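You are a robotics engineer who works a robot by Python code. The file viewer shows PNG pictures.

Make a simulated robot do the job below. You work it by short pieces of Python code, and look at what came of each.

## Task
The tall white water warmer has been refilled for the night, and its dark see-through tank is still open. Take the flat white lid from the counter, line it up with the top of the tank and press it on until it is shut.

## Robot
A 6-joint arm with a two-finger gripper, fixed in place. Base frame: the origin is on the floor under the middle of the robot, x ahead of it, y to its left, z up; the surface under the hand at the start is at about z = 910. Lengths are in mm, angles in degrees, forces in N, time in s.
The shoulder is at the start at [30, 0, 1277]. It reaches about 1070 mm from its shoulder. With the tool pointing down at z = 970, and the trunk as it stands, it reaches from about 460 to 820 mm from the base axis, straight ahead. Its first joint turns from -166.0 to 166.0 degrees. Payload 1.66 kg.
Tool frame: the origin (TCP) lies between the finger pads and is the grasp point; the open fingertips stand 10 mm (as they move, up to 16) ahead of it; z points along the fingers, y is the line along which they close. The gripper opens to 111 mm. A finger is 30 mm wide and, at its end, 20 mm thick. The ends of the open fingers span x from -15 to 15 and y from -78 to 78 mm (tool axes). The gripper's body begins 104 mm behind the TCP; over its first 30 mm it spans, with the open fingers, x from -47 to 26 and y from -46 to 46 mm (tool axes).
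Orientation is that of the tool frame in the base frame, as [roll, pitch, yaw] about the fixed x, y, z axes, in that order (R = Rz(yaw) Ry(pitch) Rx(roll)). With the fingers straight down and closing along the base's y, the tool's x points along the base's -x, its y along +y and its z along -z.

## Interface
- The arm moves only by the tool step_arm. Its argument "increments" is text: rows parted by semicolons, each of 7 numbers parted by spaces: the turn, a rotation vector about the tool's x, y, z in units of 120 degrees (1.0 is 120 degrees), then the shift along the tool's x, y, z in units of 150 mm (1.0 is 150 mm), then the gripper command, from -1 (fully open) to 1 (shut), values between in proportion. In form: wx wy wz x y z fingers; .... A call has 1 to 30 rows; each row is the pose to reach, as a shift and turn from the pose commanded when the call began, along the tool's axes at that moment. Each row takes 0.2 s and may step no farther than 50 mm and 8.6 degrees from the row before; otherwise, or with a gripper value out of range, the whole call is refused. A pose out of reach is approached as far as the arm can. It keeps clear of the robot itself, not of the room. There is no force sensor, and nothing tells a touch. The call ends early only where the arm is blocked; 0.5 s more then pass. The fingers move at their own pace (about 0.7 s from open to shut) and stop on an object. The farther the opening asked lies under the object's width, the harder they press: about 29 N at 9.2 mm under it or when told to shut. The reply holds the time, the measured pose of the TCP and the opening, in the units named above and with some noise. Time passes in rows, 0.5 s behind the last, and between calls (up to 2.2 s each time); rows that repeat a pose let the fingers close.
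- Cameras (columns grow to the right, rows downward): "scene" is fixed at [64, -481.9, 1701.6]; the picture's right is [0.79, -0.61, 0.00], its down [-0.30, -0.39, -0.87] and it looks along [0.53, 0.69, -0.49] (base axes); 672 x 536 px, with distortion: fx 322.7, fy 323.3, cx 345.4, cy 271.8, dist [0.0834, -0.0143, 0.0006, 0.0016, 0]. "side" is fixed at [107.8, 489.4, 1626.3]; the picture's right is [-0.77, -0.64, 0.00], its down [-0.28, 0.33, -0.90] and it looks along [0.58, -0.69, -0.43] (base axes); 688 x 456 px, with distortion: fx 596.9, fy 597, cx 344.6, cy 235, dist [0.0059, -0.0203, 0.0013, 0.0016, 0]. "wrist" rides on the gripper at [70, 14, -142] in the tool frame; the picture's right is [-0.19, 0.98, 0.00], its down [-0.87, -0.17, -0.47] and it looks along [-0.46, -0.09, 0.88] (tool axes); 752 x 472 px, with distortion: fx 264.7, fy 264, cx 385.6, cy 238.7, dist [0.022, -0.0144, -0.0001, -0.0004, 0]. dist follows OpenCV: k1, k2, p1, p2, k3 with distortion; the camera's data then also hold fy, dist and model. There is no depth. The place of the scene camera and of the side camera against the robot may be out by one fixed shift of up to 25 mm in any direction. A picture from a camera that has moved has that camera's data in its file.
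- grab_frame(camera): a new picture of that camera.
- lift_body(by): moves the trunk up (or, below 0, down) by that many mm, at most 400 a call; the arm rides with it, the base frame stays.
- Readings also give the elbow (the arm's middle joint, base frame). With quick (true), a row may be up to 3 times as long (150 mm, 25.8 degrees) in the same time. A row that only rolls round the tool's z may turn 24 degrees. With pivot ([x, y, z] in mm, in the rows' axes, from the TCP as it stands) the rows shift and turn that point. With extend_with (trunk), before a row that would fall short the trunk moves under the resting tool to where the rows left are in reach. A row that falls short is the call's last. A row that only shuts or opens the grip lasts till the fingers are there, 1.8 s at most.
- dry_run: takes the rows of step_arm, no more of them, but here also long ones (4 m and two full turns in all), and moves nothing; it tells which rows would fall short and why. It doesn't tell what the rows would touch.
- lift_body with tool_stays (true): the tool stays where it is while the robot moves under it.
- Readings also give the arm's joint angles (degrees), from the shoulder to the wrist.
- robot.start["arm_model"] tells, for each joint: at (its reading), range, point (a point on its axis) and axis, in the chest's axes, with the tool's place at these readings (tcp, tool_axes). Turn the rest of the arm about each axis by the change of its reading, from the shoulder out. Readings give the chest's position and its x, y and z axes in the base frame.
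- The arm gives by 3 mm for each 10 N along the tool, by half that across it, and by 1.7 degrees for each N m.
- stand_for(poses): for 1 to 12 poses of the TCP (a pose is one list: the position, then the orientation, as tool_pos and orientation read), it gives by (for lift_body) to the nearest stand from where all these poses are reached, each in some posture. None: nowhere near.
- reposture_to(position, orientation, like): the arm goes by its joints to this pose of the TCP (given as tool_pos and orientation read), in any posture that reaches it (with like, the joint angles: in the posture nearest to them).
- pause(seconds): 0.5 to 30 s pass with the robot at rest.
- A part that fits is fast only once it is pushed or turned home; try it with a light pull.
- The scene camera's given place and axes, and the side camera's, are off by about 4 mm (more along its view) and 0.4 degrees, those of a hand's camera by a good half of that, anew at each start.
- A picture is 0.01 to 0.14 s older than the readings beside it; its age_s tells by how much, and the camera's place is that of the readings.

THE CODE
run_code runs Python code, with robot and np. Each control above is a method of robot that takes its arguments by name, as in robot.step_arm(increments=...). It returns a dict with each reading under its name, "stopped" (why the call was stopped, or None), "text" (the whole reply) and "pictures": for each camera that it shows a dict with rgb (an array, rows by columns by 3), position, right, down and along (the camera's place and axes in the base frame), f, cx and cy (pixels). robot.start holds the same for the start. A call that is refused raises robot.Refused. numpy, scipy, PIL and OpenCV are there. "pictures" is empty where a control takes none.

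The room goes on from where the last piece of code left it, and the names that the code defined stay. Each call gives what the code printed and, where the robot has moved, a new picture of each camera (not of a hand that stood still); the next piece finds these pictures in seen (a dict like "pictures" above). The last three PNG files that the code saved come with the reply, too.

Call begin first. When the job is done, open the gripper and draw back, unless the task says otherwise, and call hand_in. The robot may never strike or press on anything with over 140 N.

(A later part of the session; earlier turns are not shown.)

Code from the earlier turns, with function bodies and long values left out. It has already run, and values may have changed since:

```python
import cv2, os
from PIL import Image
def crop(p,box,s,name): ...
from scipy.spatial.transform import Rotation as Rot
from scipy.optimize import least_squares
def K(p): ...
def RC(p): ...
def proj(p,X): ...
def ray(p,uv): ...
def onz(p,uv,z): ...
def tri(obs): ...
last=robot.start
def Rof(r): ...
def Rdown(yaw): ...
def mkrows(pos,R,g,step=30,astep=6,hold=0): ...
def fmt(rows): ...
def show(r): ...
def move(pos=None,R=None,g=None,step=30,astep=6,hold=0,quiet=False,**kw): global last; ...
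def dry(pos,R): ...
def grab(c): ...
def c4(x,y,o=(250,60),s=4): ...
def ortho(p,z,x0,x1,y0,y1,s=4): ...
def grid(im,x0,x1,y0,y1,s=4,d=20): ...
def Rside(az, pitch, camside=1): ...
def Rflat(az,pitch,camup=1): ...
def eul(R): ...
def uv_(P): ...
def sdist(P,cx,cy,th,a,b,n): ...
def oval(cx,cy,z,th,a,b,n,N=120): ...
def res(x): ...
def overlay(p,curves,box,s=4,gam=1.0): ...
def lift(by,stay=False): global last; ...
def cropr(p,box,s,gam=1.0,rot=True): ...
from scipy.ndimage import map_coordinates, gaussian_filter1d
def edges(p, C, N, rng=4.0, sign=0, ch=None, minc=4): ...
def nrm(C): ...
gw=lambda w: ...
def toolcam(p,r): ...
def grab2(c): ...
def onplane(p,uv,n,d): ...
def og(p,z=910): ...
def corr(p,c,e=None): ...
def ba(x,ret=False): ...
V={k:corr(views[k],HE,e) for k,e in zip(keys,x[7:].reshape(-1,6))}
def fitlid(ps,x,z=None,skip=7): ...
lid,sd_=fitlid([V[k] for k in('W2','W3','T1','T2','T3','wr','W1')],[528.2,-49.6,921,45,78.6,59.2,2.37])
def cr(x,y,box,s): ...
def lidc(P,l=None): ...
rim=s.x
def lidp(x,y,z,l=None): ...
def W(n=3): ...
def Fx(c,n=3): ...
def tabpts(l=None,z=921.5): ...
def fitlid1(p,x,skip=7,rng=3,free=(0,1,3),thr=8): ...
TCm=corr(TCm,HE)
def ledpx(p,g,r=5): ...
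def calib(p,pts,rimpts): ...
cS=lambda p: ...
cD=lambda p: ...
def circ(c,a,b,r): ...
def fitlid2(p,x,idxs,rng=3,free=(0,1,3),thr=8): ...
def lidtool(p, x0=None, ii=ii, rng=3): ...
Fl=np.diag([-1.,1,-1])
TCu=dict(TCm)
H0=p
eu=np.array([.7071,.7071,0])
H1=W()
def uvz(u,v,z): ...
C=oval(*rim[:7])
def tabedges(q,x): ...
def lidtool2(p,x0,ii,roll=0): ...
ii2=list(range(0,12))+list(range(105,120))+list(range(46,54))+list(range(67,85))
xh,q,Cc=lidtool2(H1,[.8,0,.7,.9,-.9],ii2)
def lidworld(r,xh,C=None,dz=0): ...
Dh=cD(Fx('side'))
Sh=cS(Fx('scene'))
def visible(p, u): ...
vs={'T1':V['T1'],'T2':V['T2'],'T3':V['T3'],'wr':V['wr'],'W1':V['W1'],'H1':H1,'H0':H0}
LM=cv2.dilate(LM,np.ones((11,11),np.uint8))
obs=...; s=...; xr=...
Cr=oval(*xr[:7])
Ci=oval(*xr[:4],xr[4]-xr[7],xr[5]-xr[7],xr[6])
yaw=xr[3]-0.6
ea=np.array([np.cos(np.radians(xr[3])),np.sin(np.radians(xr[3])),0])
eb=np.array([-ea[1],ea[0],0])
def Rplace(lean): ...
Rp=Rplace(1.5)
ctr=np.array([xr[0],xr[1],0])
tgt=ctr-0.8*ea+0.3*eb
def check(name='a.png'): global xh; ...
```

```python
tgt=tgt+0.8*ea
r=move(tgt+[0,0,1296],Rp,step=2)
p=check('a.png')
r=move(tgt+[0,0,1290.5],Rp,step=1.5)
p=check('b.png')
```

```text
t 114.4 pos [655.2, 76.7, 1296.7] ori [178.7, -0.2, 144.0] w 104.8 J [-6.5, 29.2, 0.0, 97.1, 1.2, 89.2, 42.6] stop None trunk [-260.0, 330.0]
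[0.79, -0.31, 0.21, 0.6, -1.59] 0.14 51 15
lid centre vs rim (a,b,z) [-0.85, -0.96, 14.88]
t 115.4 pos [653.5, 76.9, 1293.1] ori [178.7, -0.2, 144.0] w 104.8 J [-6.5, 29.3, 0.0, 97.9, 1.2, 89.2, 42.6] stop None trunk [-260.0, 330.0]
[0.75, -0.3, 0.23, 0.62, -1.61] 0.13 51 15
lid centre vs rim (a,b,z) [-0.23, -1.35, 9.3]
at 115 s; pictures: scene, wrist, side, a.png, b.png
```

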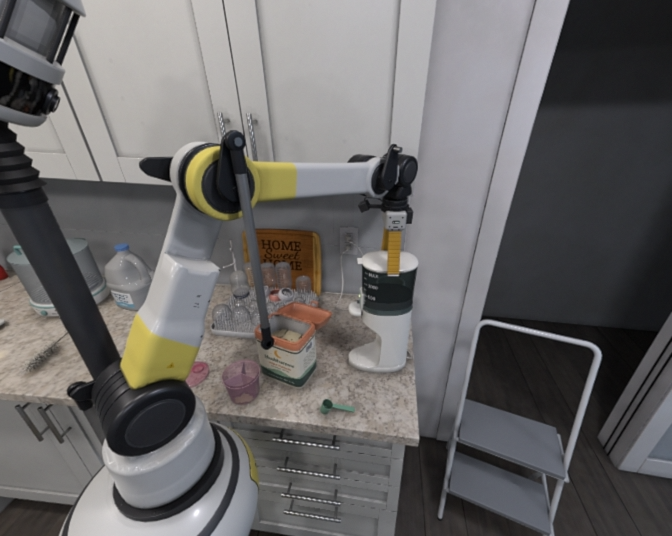

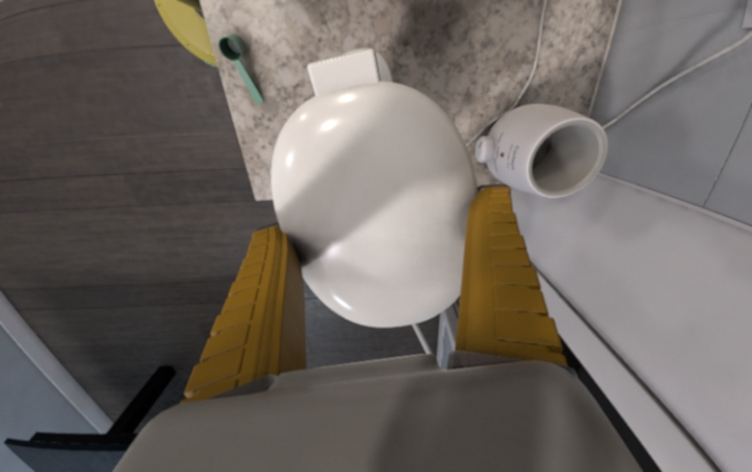

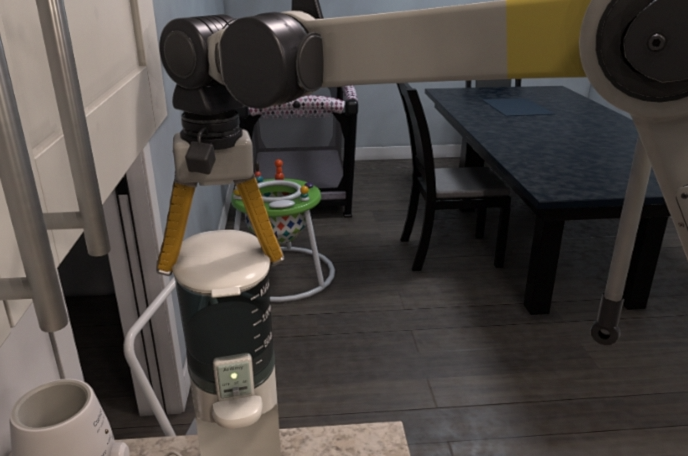

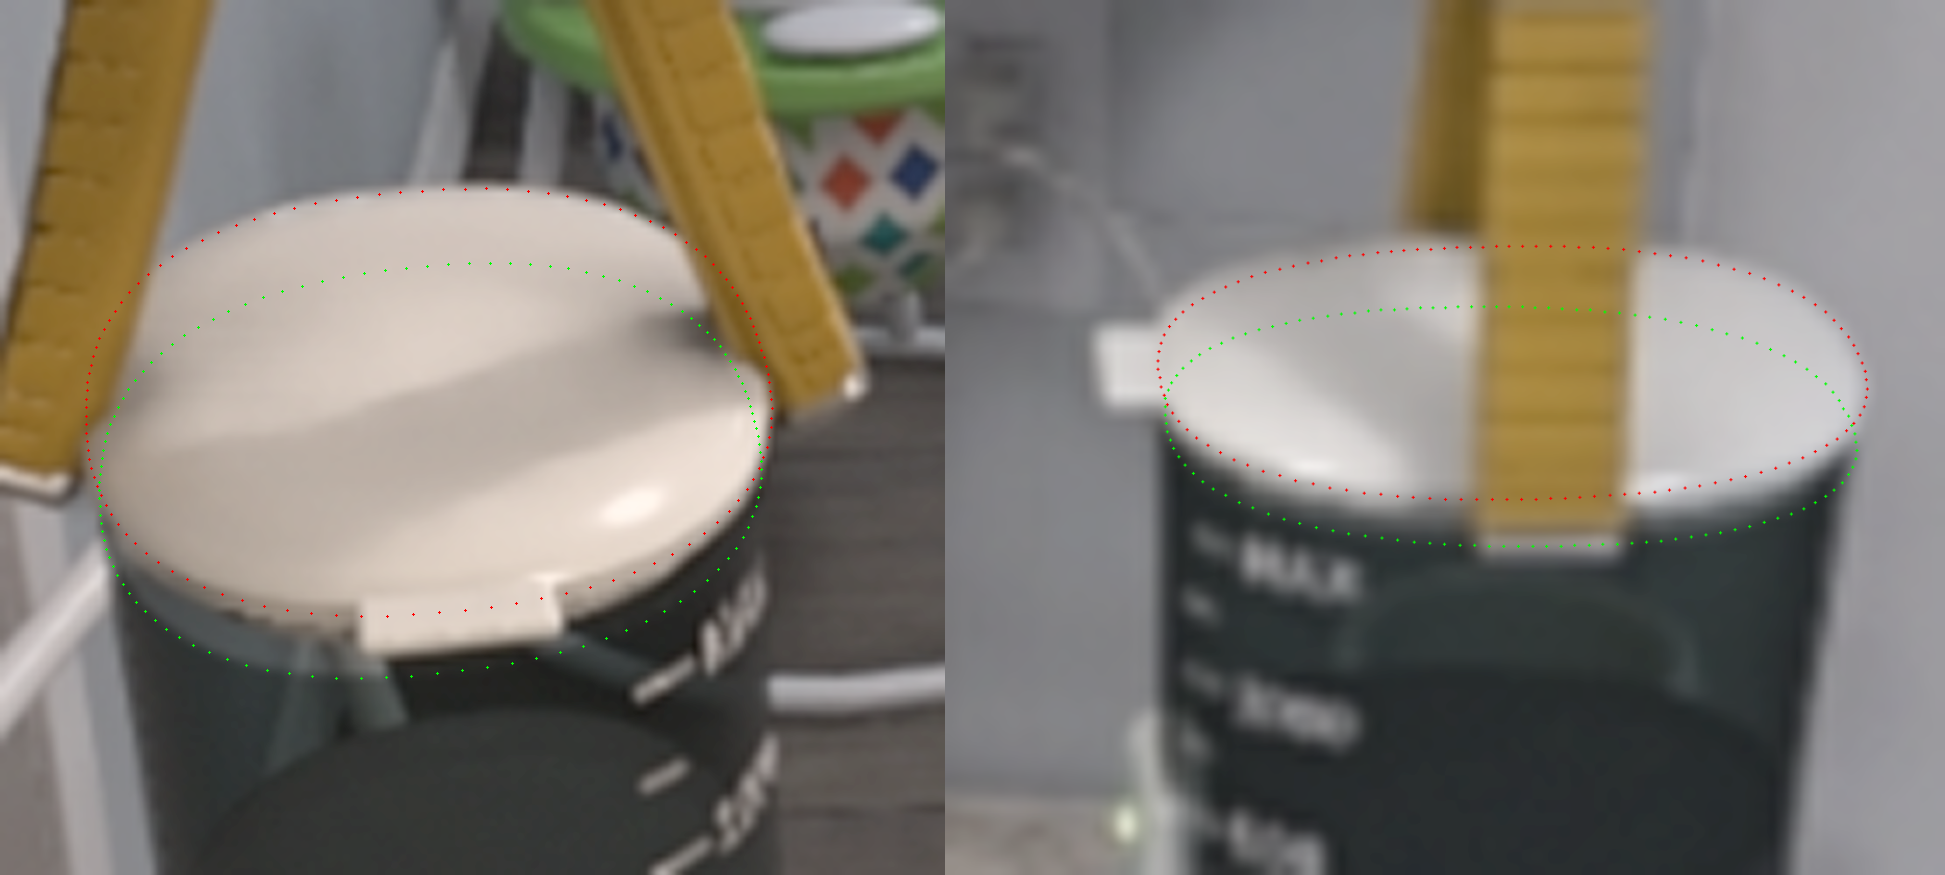

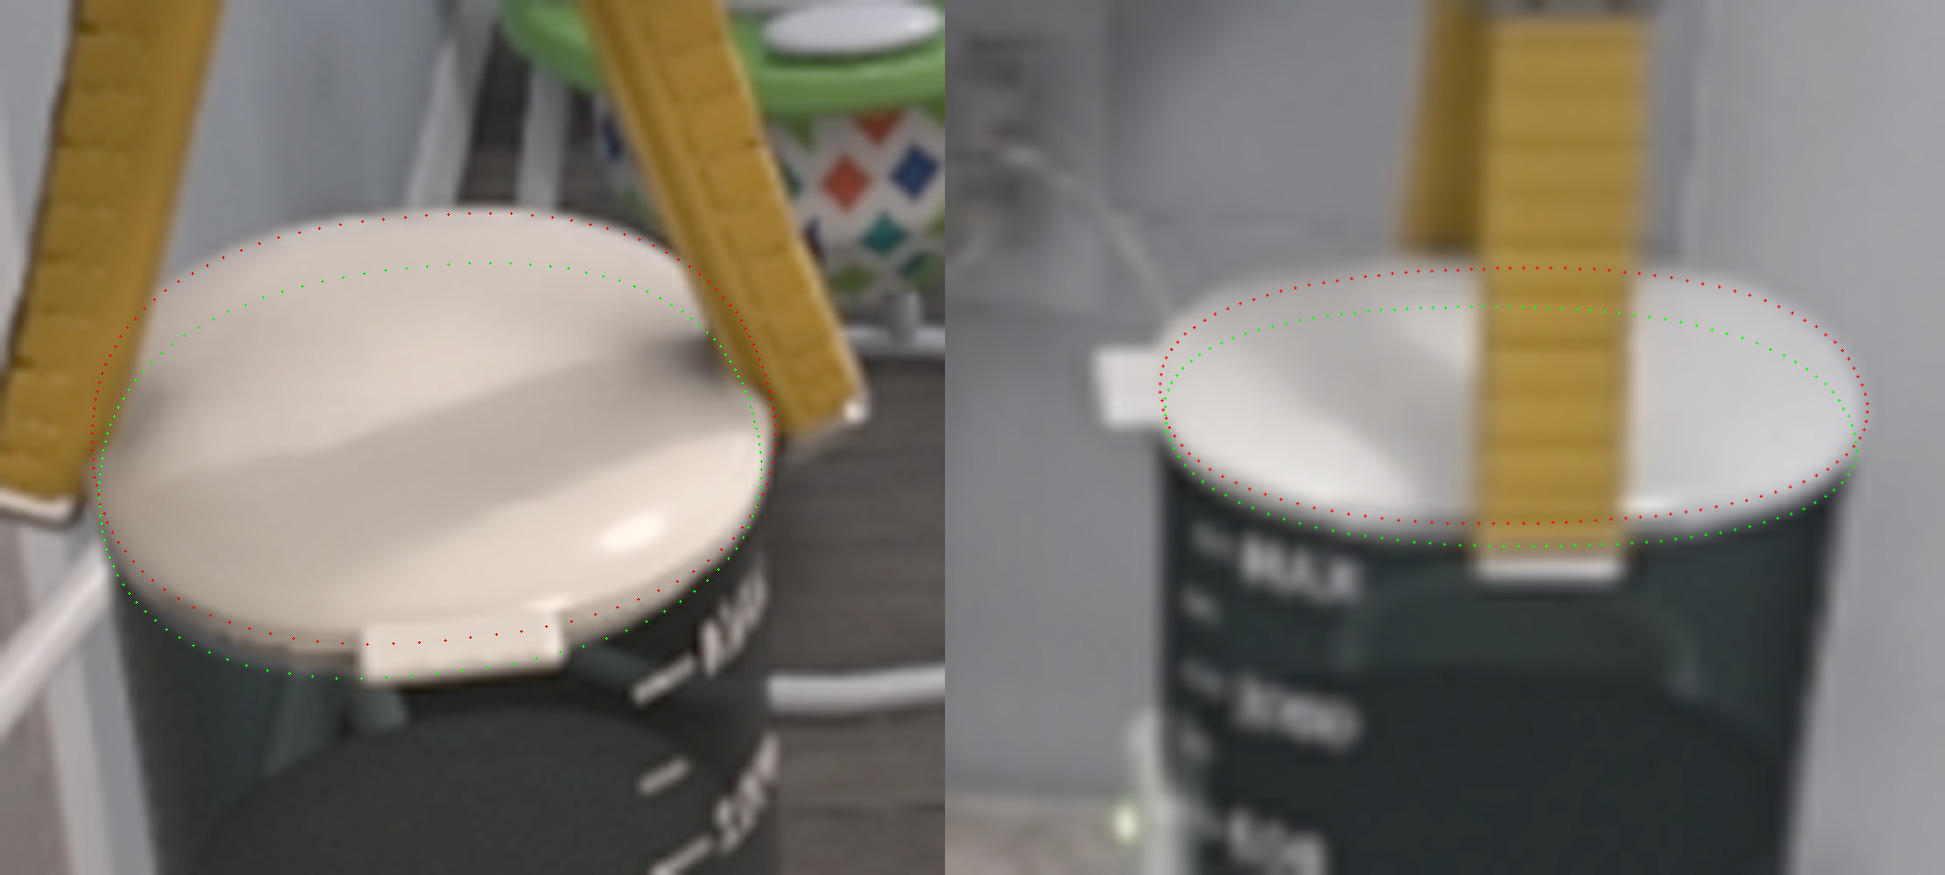

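```python
tgt=tgt+0.7*eb;Rp=Rplace(0.9)
r=move(tgt+[0,0,1287],Rp,step=1.2)
p=check('a.png')
r=move(tgt+[0,0,1284],Rp,step=1.0)
p=check('b.png')
```

```text
t 116.2 pos [655.1, 77.1, 1289.0] ori [179.1, -0.2, 143.3] w 104.8 J [-6.6, 29.7, 0.0, 98.3, 0.8, 89.5, 43.3] stop None trunk [-260.0, 330.0]
[0.6, -0.31, 0.16, 0.64, -1.76] 0.13 50 15
lid centre vs rim (a,b,z) [0.71, -0.67, 4.8]
t 117.1 pos [655.3, 76.4, 1287.4] ori [179.5, -0.1, 143.4] w 105.5 J [-6.8, 30.0, 0.0, 98.5, 0.5, 89.8, 43.4] stop None trunk [-260.0, 330.0]
[0.59, -0.26, 0.27, 0.61, -1.87] 0.14 50 15
lid centre vs rim (a,b,z) [-0.39, -0.13, 5.33]
at 117 s; pictures: scene, wrist, side, a.png, b.png
```

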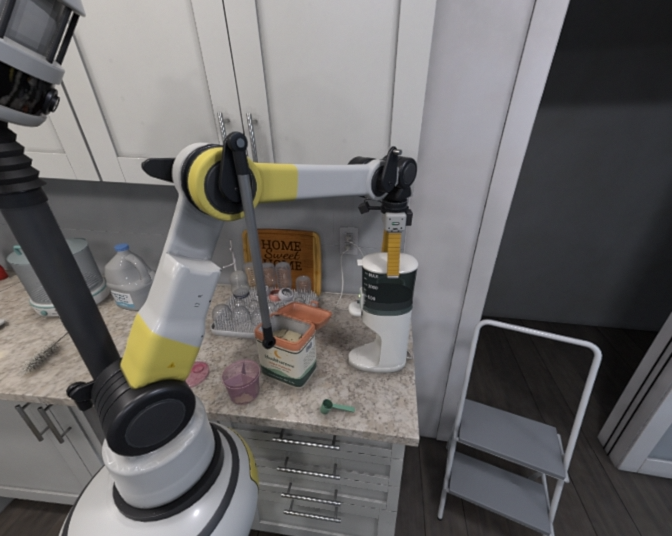

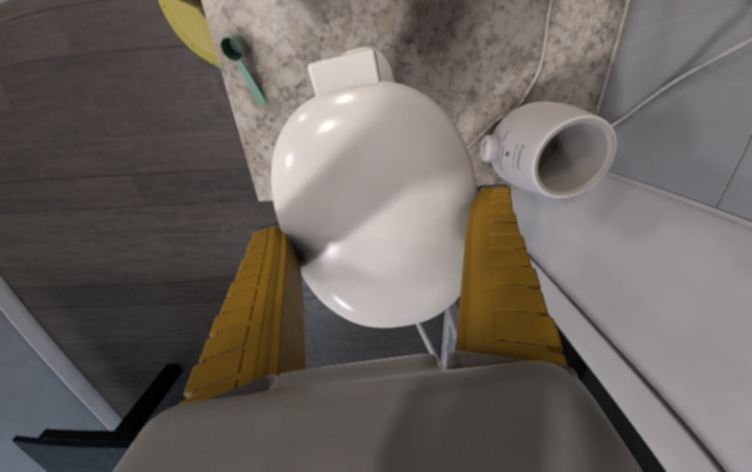

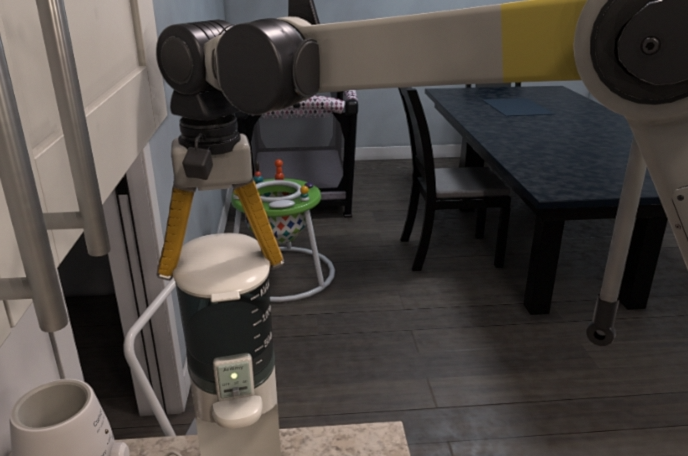

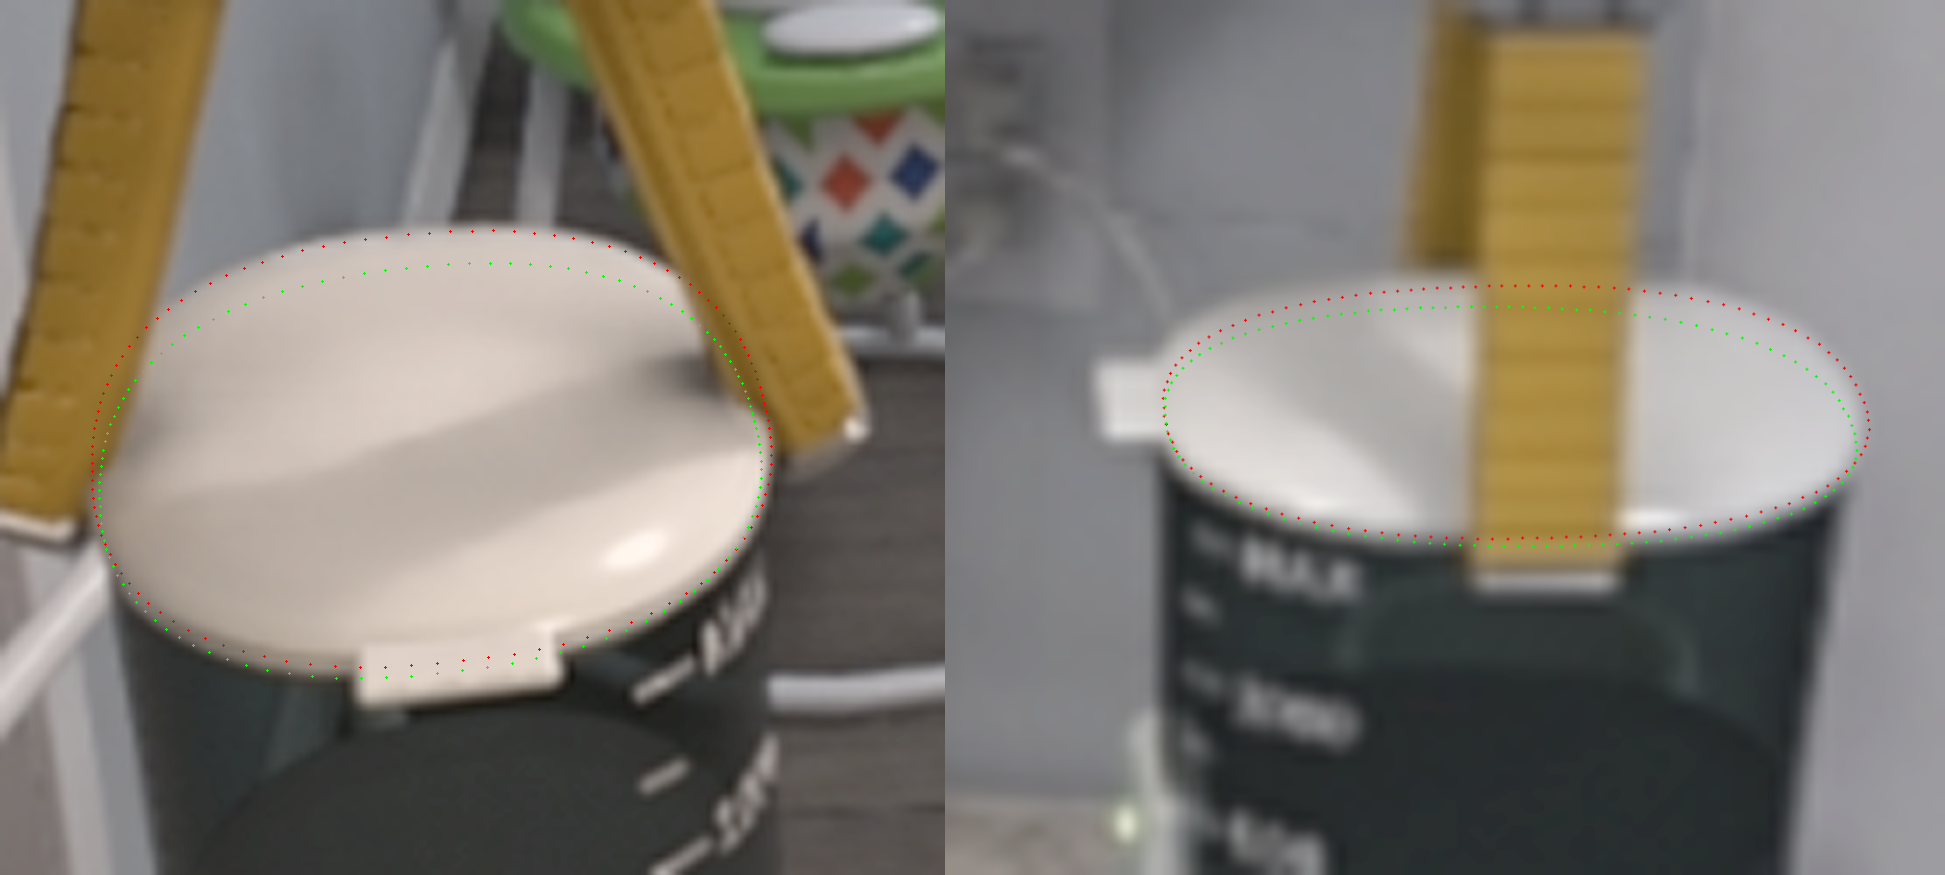

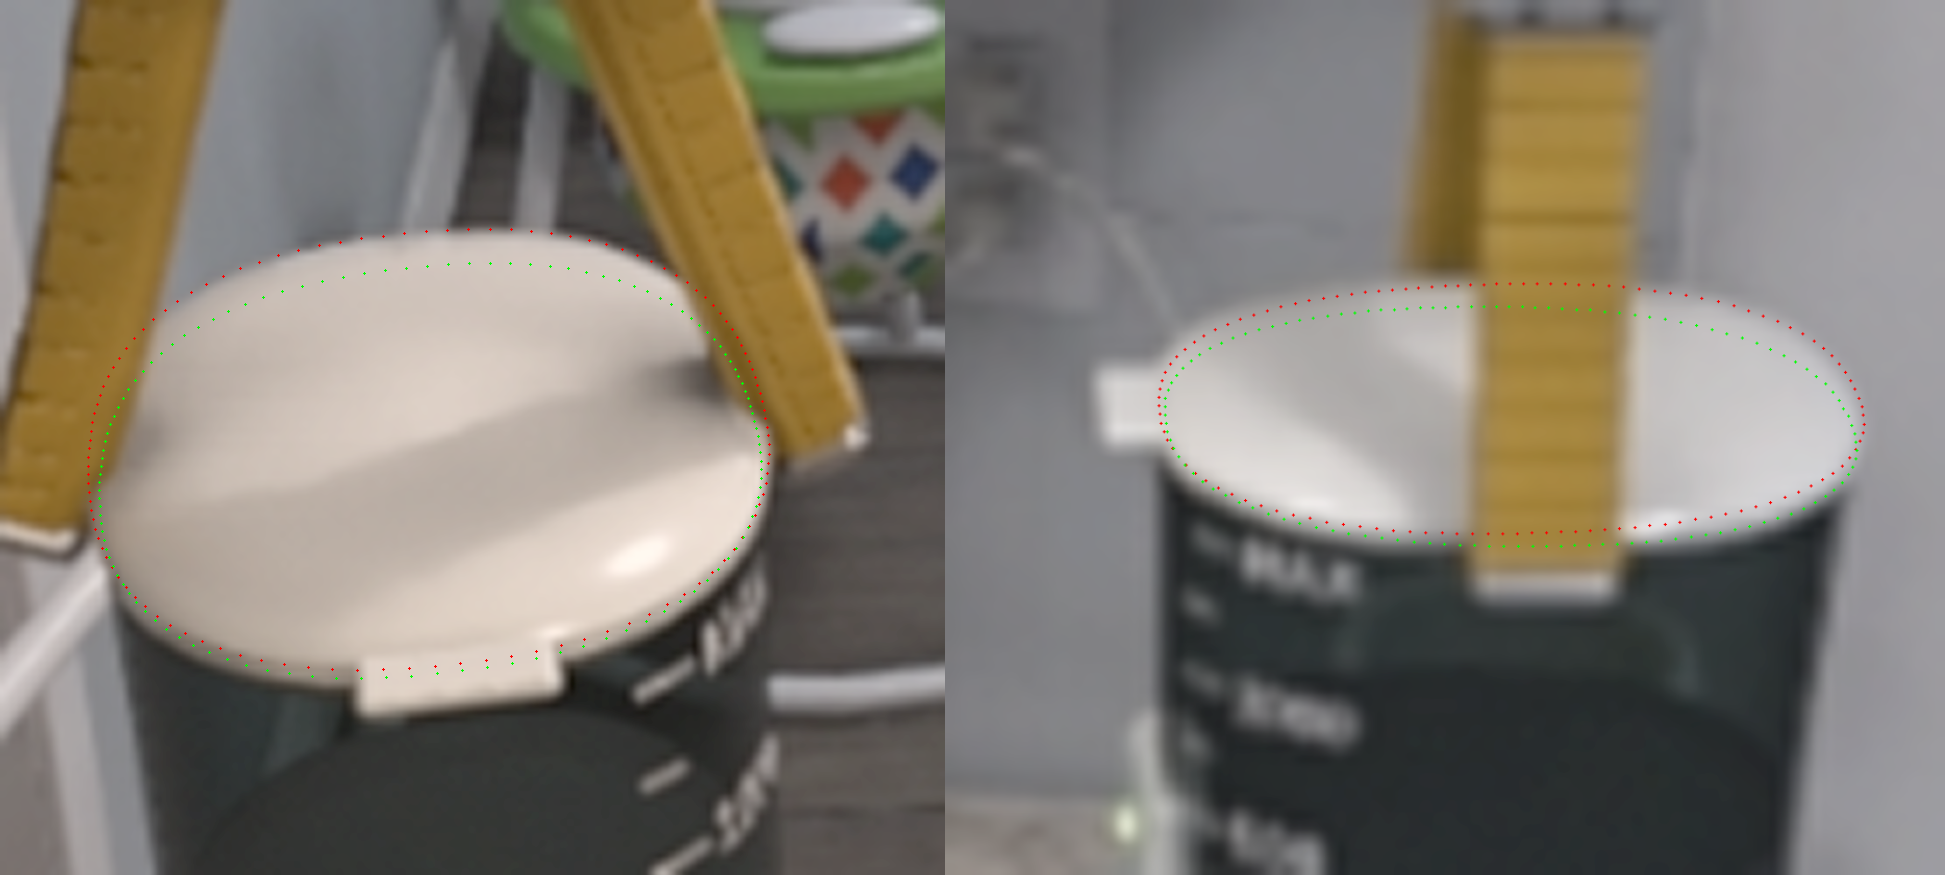

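```python
def sideprof(D):
    # image rows of the lid's far edge and the tab's near edge, and of the LED
    g=D['rgb'].astype(float)[...,0];out=[]
    for cols,r0,r1,sg in((range(222,234),224,242,1),(range(215,236),294,309,-1),(range(196,206),288,303,-1),(range(246,254),282,298,-1)):
        v=[]
        for c in cols:
            ts=np.arange(r0,r1,.1);pr=map_coordinates(g,[ts,np.full(len(ts),c)],order=1);d=sg*gaussian_filter1d(pr,6,order=1);v.append(ts[d.argmax()])
        out.append(round(float(np.mean(v)),2))
    return out,np.round(ledpx(D,(234,376)),2).tolist()
print(sideprof(Fx('side',4)))
Rp=Rplace(1.2)
for z in (1281,1278):
    r=move(tgt+[0,0,z],Rp,step=1.0,hold=1)
    print(sideprof(Fx('side',4)))
p=check('a.png')
```

```text
([232.67, 300.07, 296.7, 290.64], [233.68, 375.3])
t 118.3 pos [655.2, 76.3, 1287.1] ori [179.6, -0.1, 143.4] w 105.5 J [-6.8, 30.1, 0.0, 98.5, 0.3, 89.9, 43.4] stop None trunk [-260.0, 330.0]
([232.89, 300.4, 297.15, 290.71], [233.66, 375.3])
t 119.2 pos [655.6, 76.5, 1286.6] ori [179.5, -0.1, 143.4] w 106.4 J [-6.8, 30.1, 0.0, 98.6, 0.4, 89.7, 43.4] stop None trunk [-260.0, 330.0]
([232.89, 300.41, 297.14, 290.75], [233.7, 375.34])
[0.63, -0.16, 0.72, 0.48, -1.71] 0.18 50 15
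lid centre vs rim (a,b,z) [-1.08, -0.56, 3.88]
at 119 s; pictures: scene, wrist, side, a.png
```

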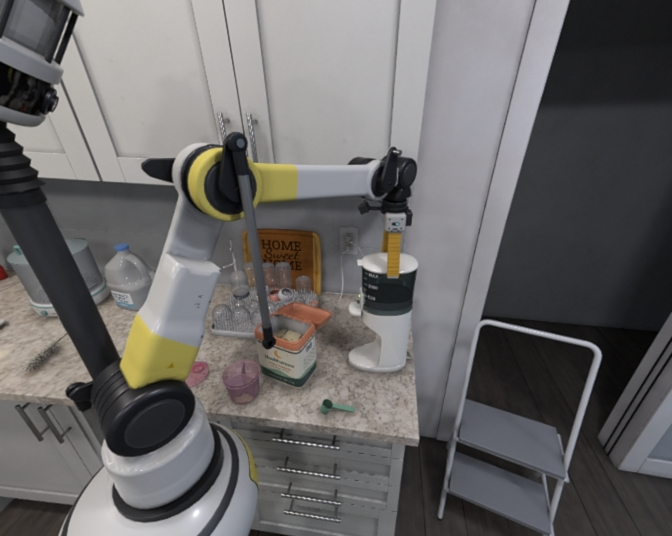

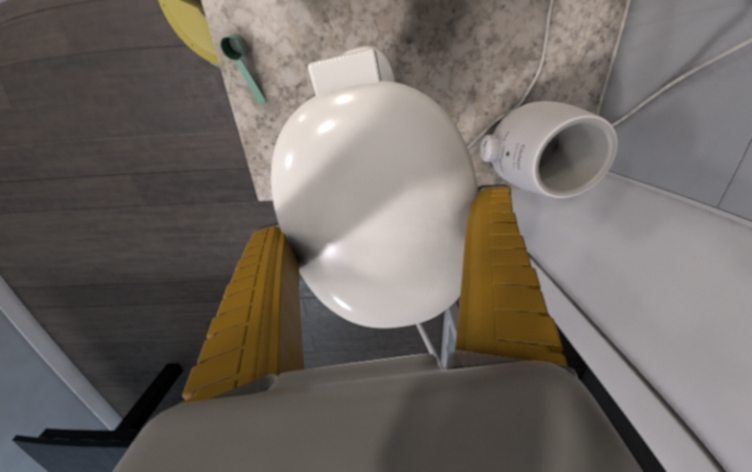

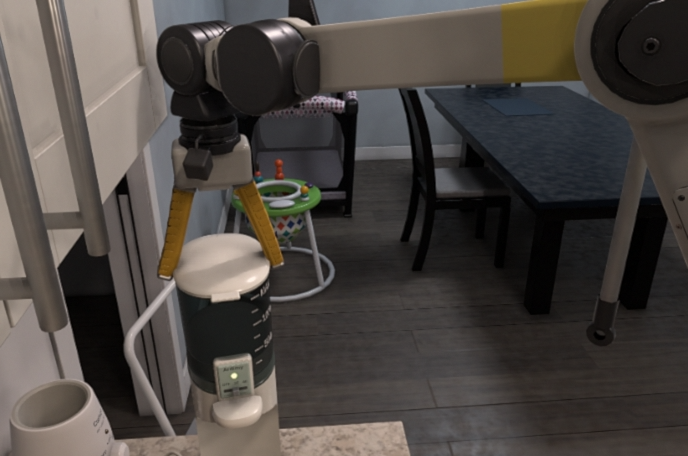

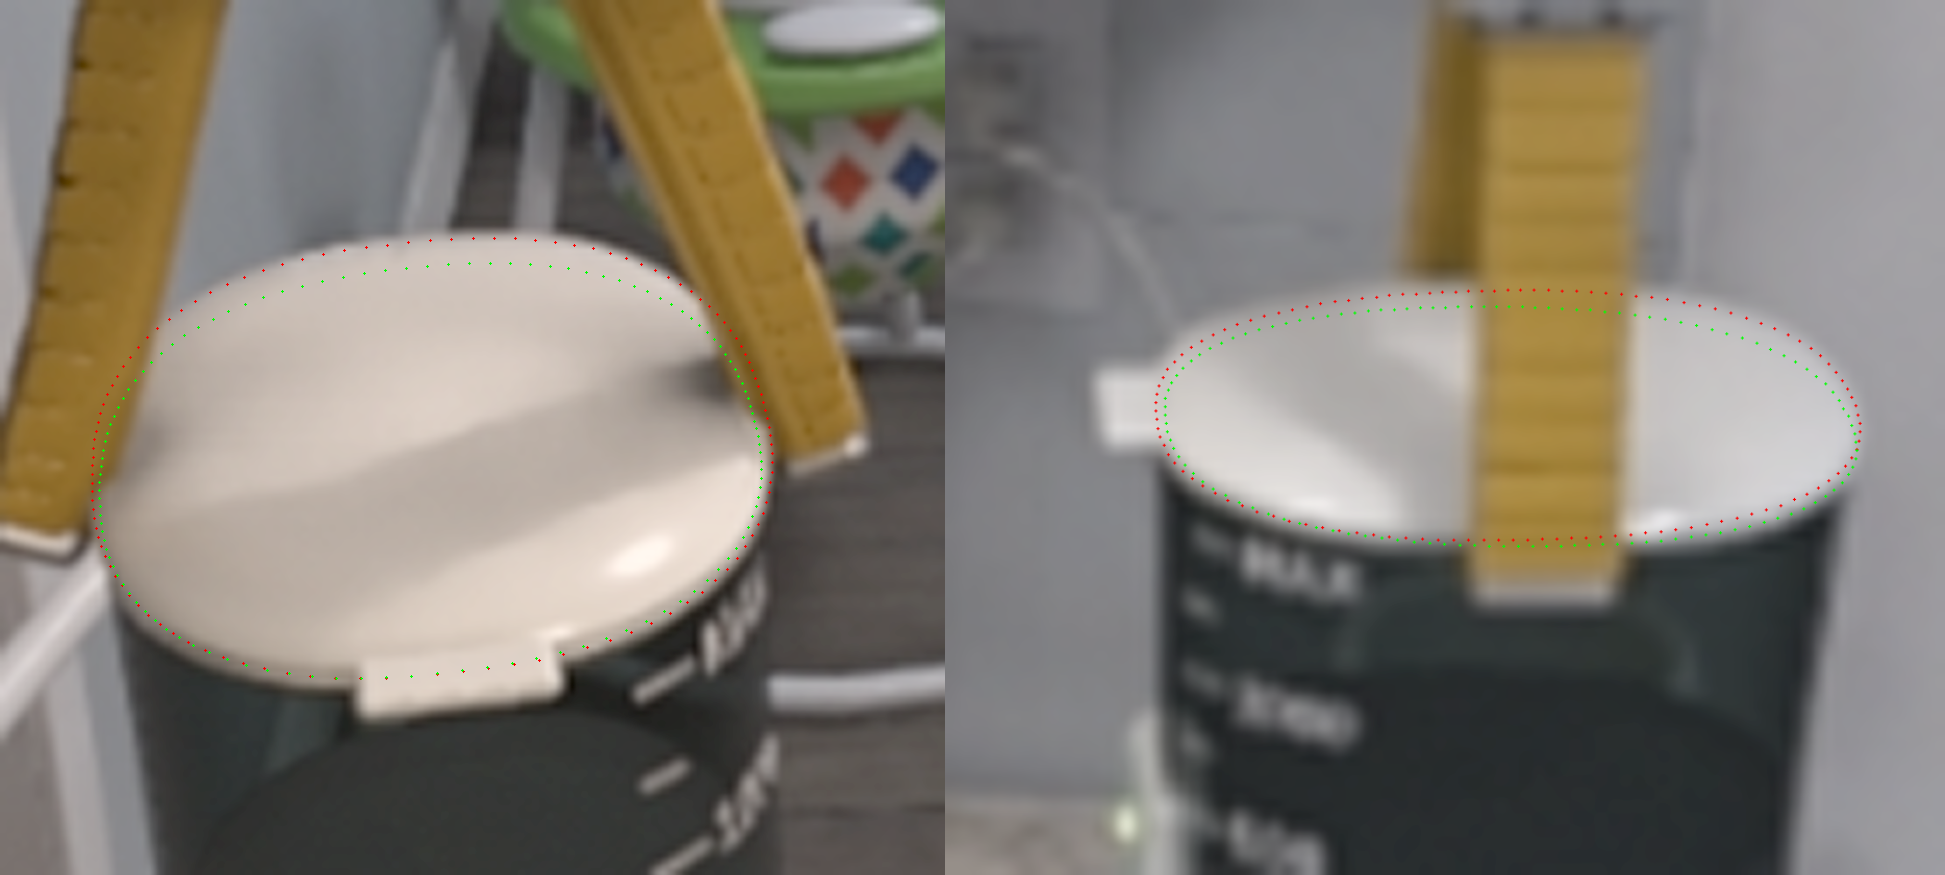

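```python
Rp=Rplace(0.8)
for z in (1285,1287.5,1289,1290.5):
    r=move(tgt+[0,0,z],Rp,step=1.5,hold=1)
    print(sideprof(Fx('side',4)))
p=check('a.png')
```

```text
t 120.7 pos [654.7, 76.9, 1286.4] ori [179.5, 0.0, 143.4] w 104.8 J [-6.8, 29.8, 0.0, 98.4, 0.4, 89.6, 43.4] stop None trunk [-260.0, 330.0]
([232.62, 300.14, 296.91, 290.53], [233.68, 375.31])
t 121.4 pos [655.0, 76.2, 1286.9] ori [179.1, 0.0, 143.4] w 104.5 J [-6.7, 29.6, 0.0, 98.4, 0.6, 89.5, 43.3] stop None trunk [-260.0, 330.0]
([232.37, 299.83, 296.52, 290.25], [233.45, 375.27])
t 122.4 pos [654.6, 75.8, 1291.8] ori [178.9, 0.0, 143.5] w 101.7 J [-6.6, 29.4, 0.0, 97.9, 0.8, 89.3, 43.2] stop None trunk [-260.0, 330.0]
([232.37, 299.8, 296.54, 290.24], [233.23, 375.37])
t 122.9 pos [654.0, 75.9, 1292.3] ori [179.1, 0.1, 143.4] w 100.8 J [-6.7, 29.5, 0.0, 97.6, 0.6, 89.4, 43.3] stop None trunk [-260.0, 330.0]
([232.36, 299.82, 296.5, 290.25], [233.46, 375.26])
[1.36, 1.03, -9.15, 0.56, 5.2] 0.32 27 15
lid centre vs rim (a,b,z) [-0.24, -0.54, 3.49]
at 123 s; pictures: scene, wrist, side, a.png
```

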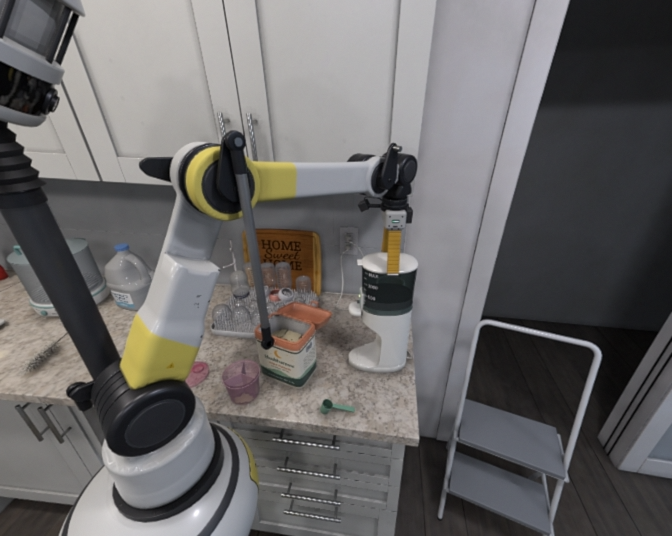

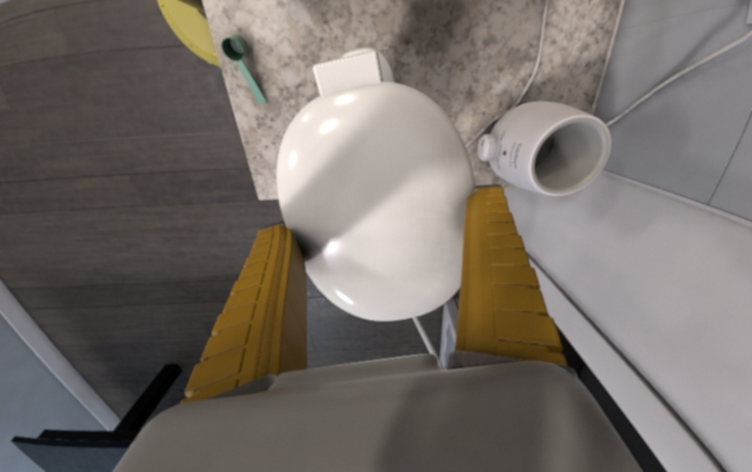

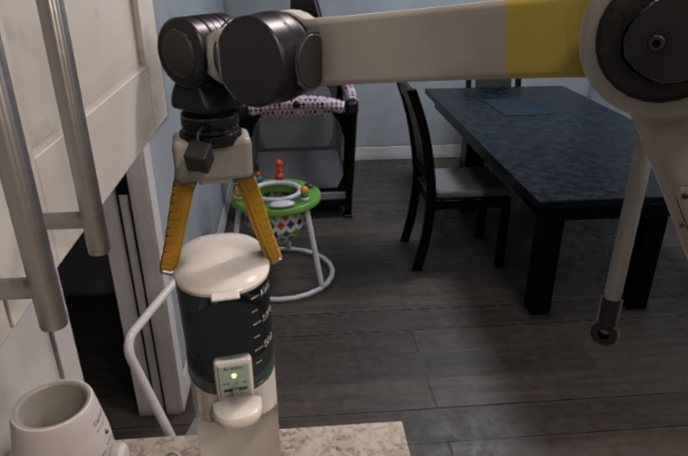

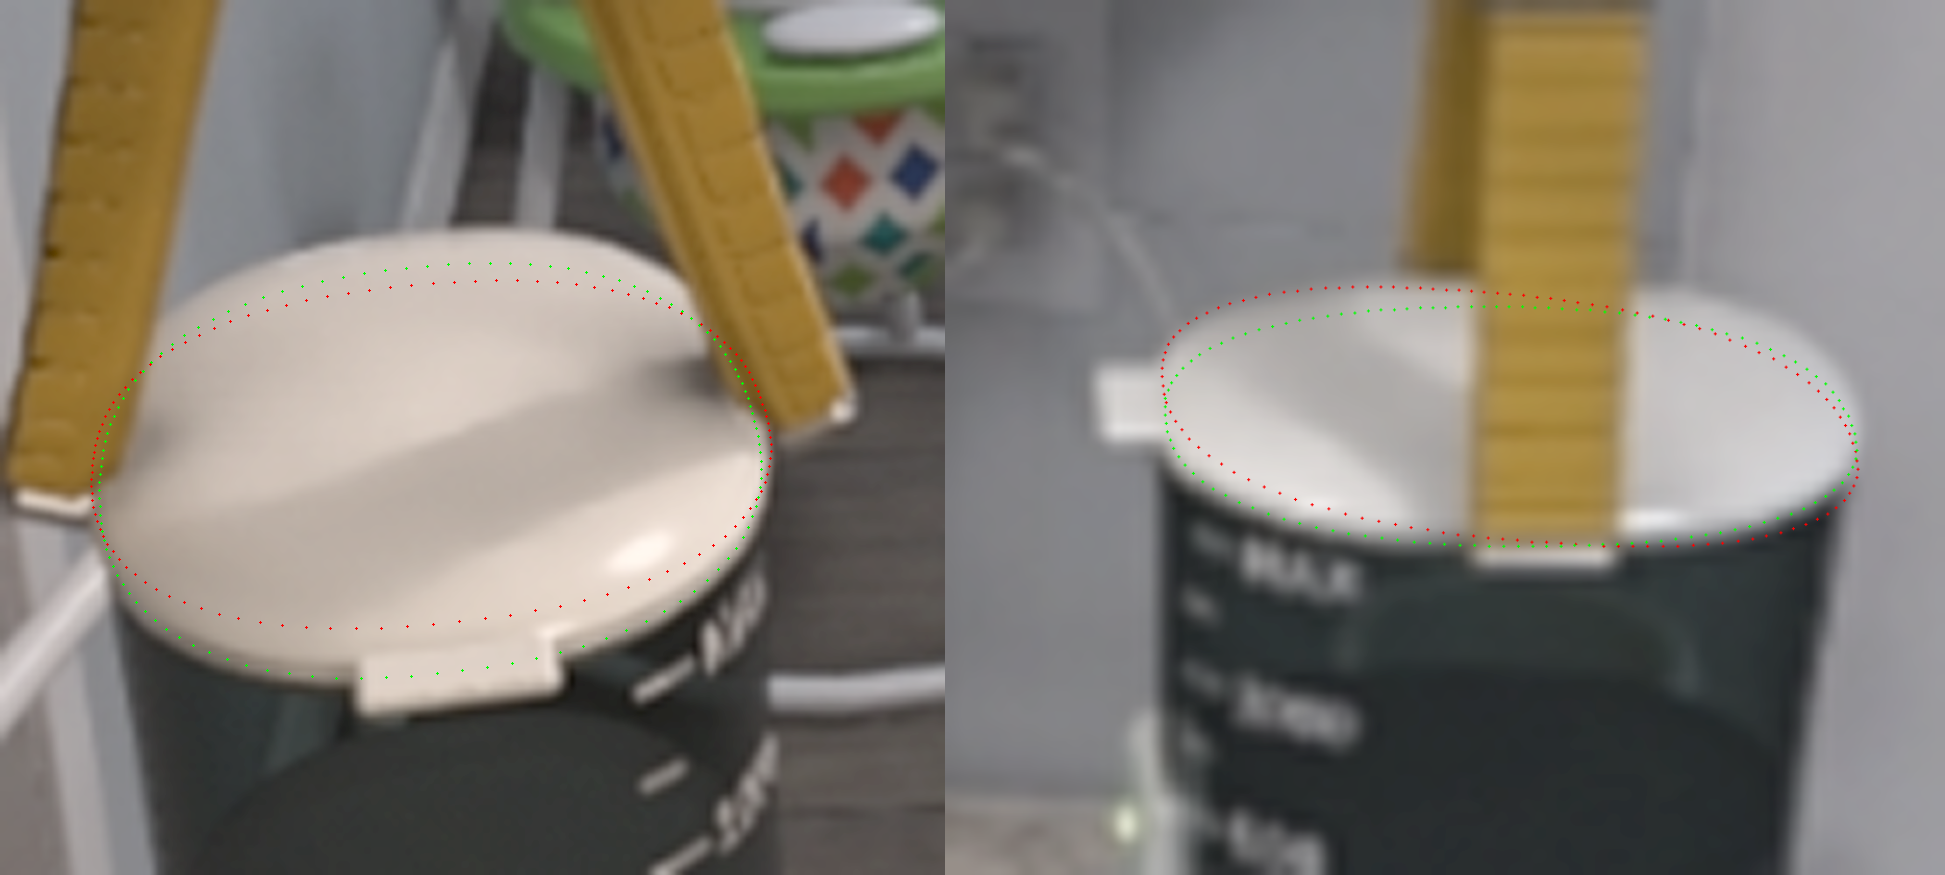

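```python
r=move(g=-1,hold=2)
r=move(tgt+[0,0,1312],Rplace(2.5),step=5)
print(sideprof(Fx('side',4)))
r=move(tgt-40*eu+[0,0,1330],Rplace(2.5),step=15)
r=move(tgt-100*eu+[0,0,1335],Rplace(0),step=20)
r=move([525,-40,1335],Rdown(35))
r=move([535,-40,1247],Rflat(40,40,-1))
E1=W(4);print(E1['position'],sideprof(Fx('side',4)))
Image.fromarray(cropr(E1,(300,255,480,335),8,.8)).save('a.png')
```

```text
t 124.1 pos [654.0, 76.9, 1291.3] ori [179.2, 0.1, 143.4] w 110.6 J [-6.7, 29.6, 0.0, 97.8, 0.6, 89.5, 43.3] stop None trunk [-260.0, 330.0]
t 125.5 pos [654.0, 76.4, 1312.8] ori [177.7, 0.0, 143.4] w 110.6 J [-6.3, 28.5, 0.0, 94.9, 1.6, 88.5, 42.8] stop None trunk [-260.0, 330.0]
([232.37, 299.84, 296.51, 290.25], [233.53, 375.31])
t 126.5 pos [627.3, 48.0, 1331.5] ori [177.7, -0.1, 143.4] w 110.6 J [-3.8, 23.2, 0.0, 94.2, 1.8, 88.5, 40.4] stop None trunk [-260.0, 330.0]
t 127.7 pos [583.5, 5.1, 1336.6] ori [179.9, 0.0, 143.5] w 110.6 J [-0.6, 17.1, 0.0, 95.7, 0.0, 89.9, 37.2] stop None trunk [-260.0, 330.0]
t 130.5 pos [525.0, -41.0, 1337.3] ori [179.9, 0.0, -144.8] w 110.6 J [4.7, 8.5, 0.0, 97.7, 0.1, 90.2, -39.8] stop None trunk [-260.0, 330.0]
t 132.9 pos [534.1, -40.0, 1249.5] ori [-180.0, 49.6, -140.2] w 110.6 J [24.5, 4.7, 0.0, 130.6, 46.7, 70.7, -72.8] stop None trunk [-260.0, 330.0]
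[ 404.1 -127.4 1288.9] ([232.38, 299.81, 296.52, 290.24], [233.55, 375.29])
at 133 s; pictures: scene, wrist, side, a.png
```

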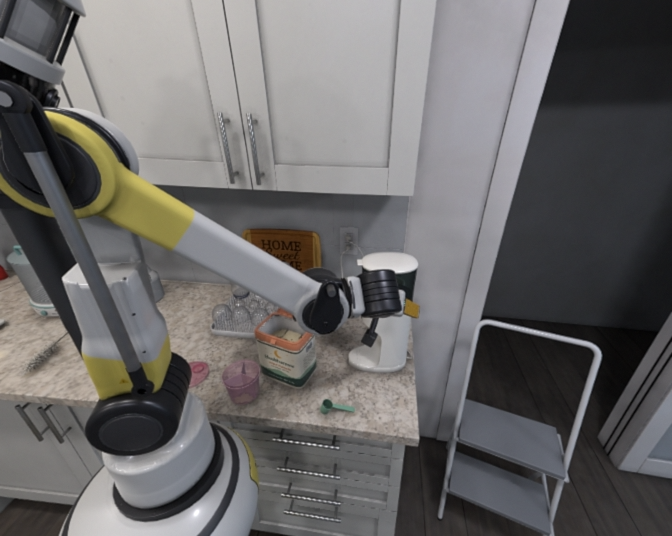

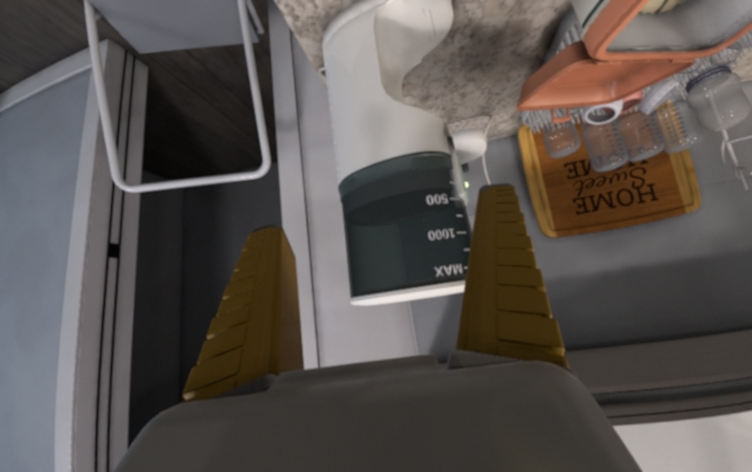

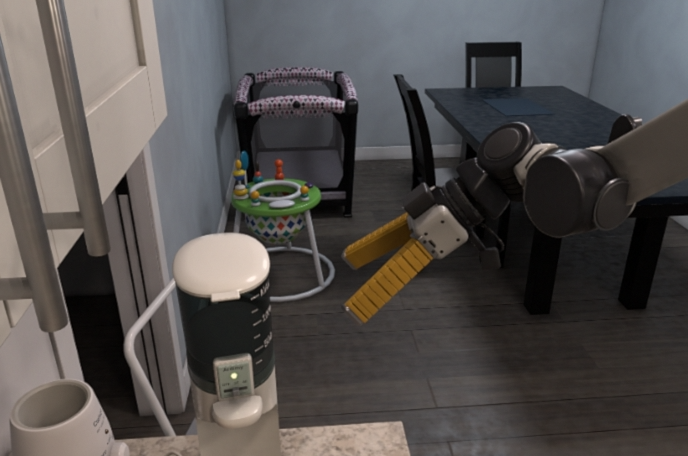

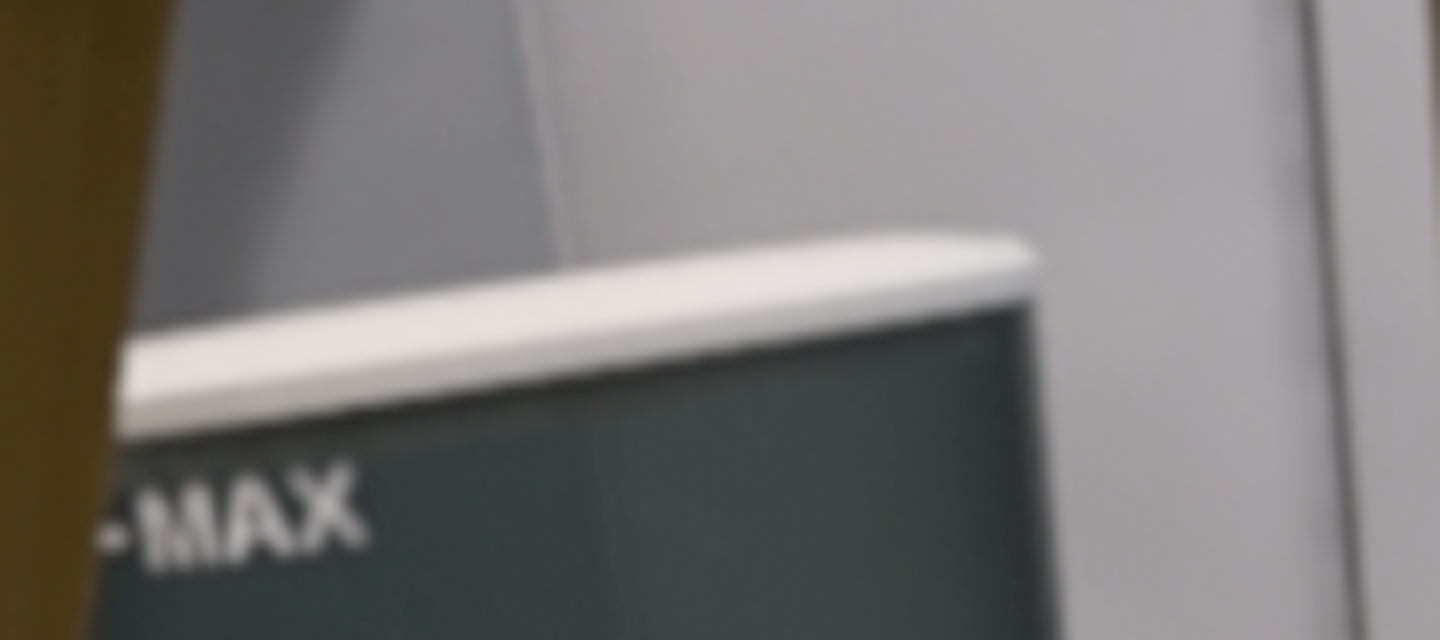

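```python
r=move([525,-40,1345],Rdown(35),g=gw(6))
r=move(tgt-100*eu+[0,0,1335],Rplace(4))
r=move(ctr+[0,0,1325],Rplace(4),step=15)
print(sideprof(Fx('side',4)))
for z in (1311,1307,1303,1299):
    r=move(ctr+[0,0,z],step=2.5,hold=1)
    D=Fx('side',4);print(sideprof(D))
Image.fromarray(overlay(D,[],(150,160,310,325),6,.8)).save('a.png')
```

```text
t 135.2 pos [525.5, -41.6, 1345.9] ori [179.9, -0.4, -145.3] w 6.4 J [4.6, 8.4, 0.0, 96.1, -0.2, 90.3, -39.4] stop None trunk [-260.0, 330.0]
t 138.1 pos [584.5, 6.2, 1336.8] ori [176.4, -0.2, 143.7] w 6.4 J [0.8, 15.9, 0.0, 96.1, 3.1, 88.1, 35.6] stop None trunk [-260.0, 330.0]
t 139.9 pos [654.5, 76.2, 1326.7] ori [176.4, -0.3, 143.8] w 6.4 J [-5.8, 27.8, 0.0, 93.1, 2.8, 87.8, 42.0] stop None trunk [-260.0, 330.0]
([238.34, 299.82, 296.51, 290.23], [233.56, 375.29])
t 141.3 pos [654.4, 75.8, 1311.7] ori [176.4, -0.2, 143.7] w 6.4 J [-5.7, 27.8, 0.0, 95.4, 2.8, 87.7, 42.0] stop None trunk [-260.0, 330.0]
([232.73, 299.81, 296.51, 290.28], [233.55, 375.28])
t 142.3 pos [655.1, 75.6, 1307.2] ori [176.4, -0.2, 143.7] w 6.4 J [-5.8, 28.0, 0.0, 96.0, 2.8, 87.7, 42.0] stop None trunk [-260.0, 330.0]
([232.37, 299.83, 296.52, 290.24], [233.53, 375.29])
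t 143.0 pos [653.9, 74.5, 1306.4] ori [176.4, -0.1, 143.7] w 6.1 J [-5.8, 28.0, 0.0, 96.3, 2.7, 87.7, 42.0] stop None trunk [-260.0, 330.0]
([234.08, 299.82, 296.52, 290.26], [233.66, 375.31])
t 143.7 pos [654.2, 75.7, 1303.9] ori [176.5, -0.1, 143.6] w 6.8 J [-5.8, 28.1, 0.0, 96.5, 2.6, 87.8, 42.1] stop None trunk [-260.0, 330.0]
([231.55, 299.84, 296.51, 290.29], [233.66, 375.32])
at 144 s; pictures: scene, wrist, side, a.png
```

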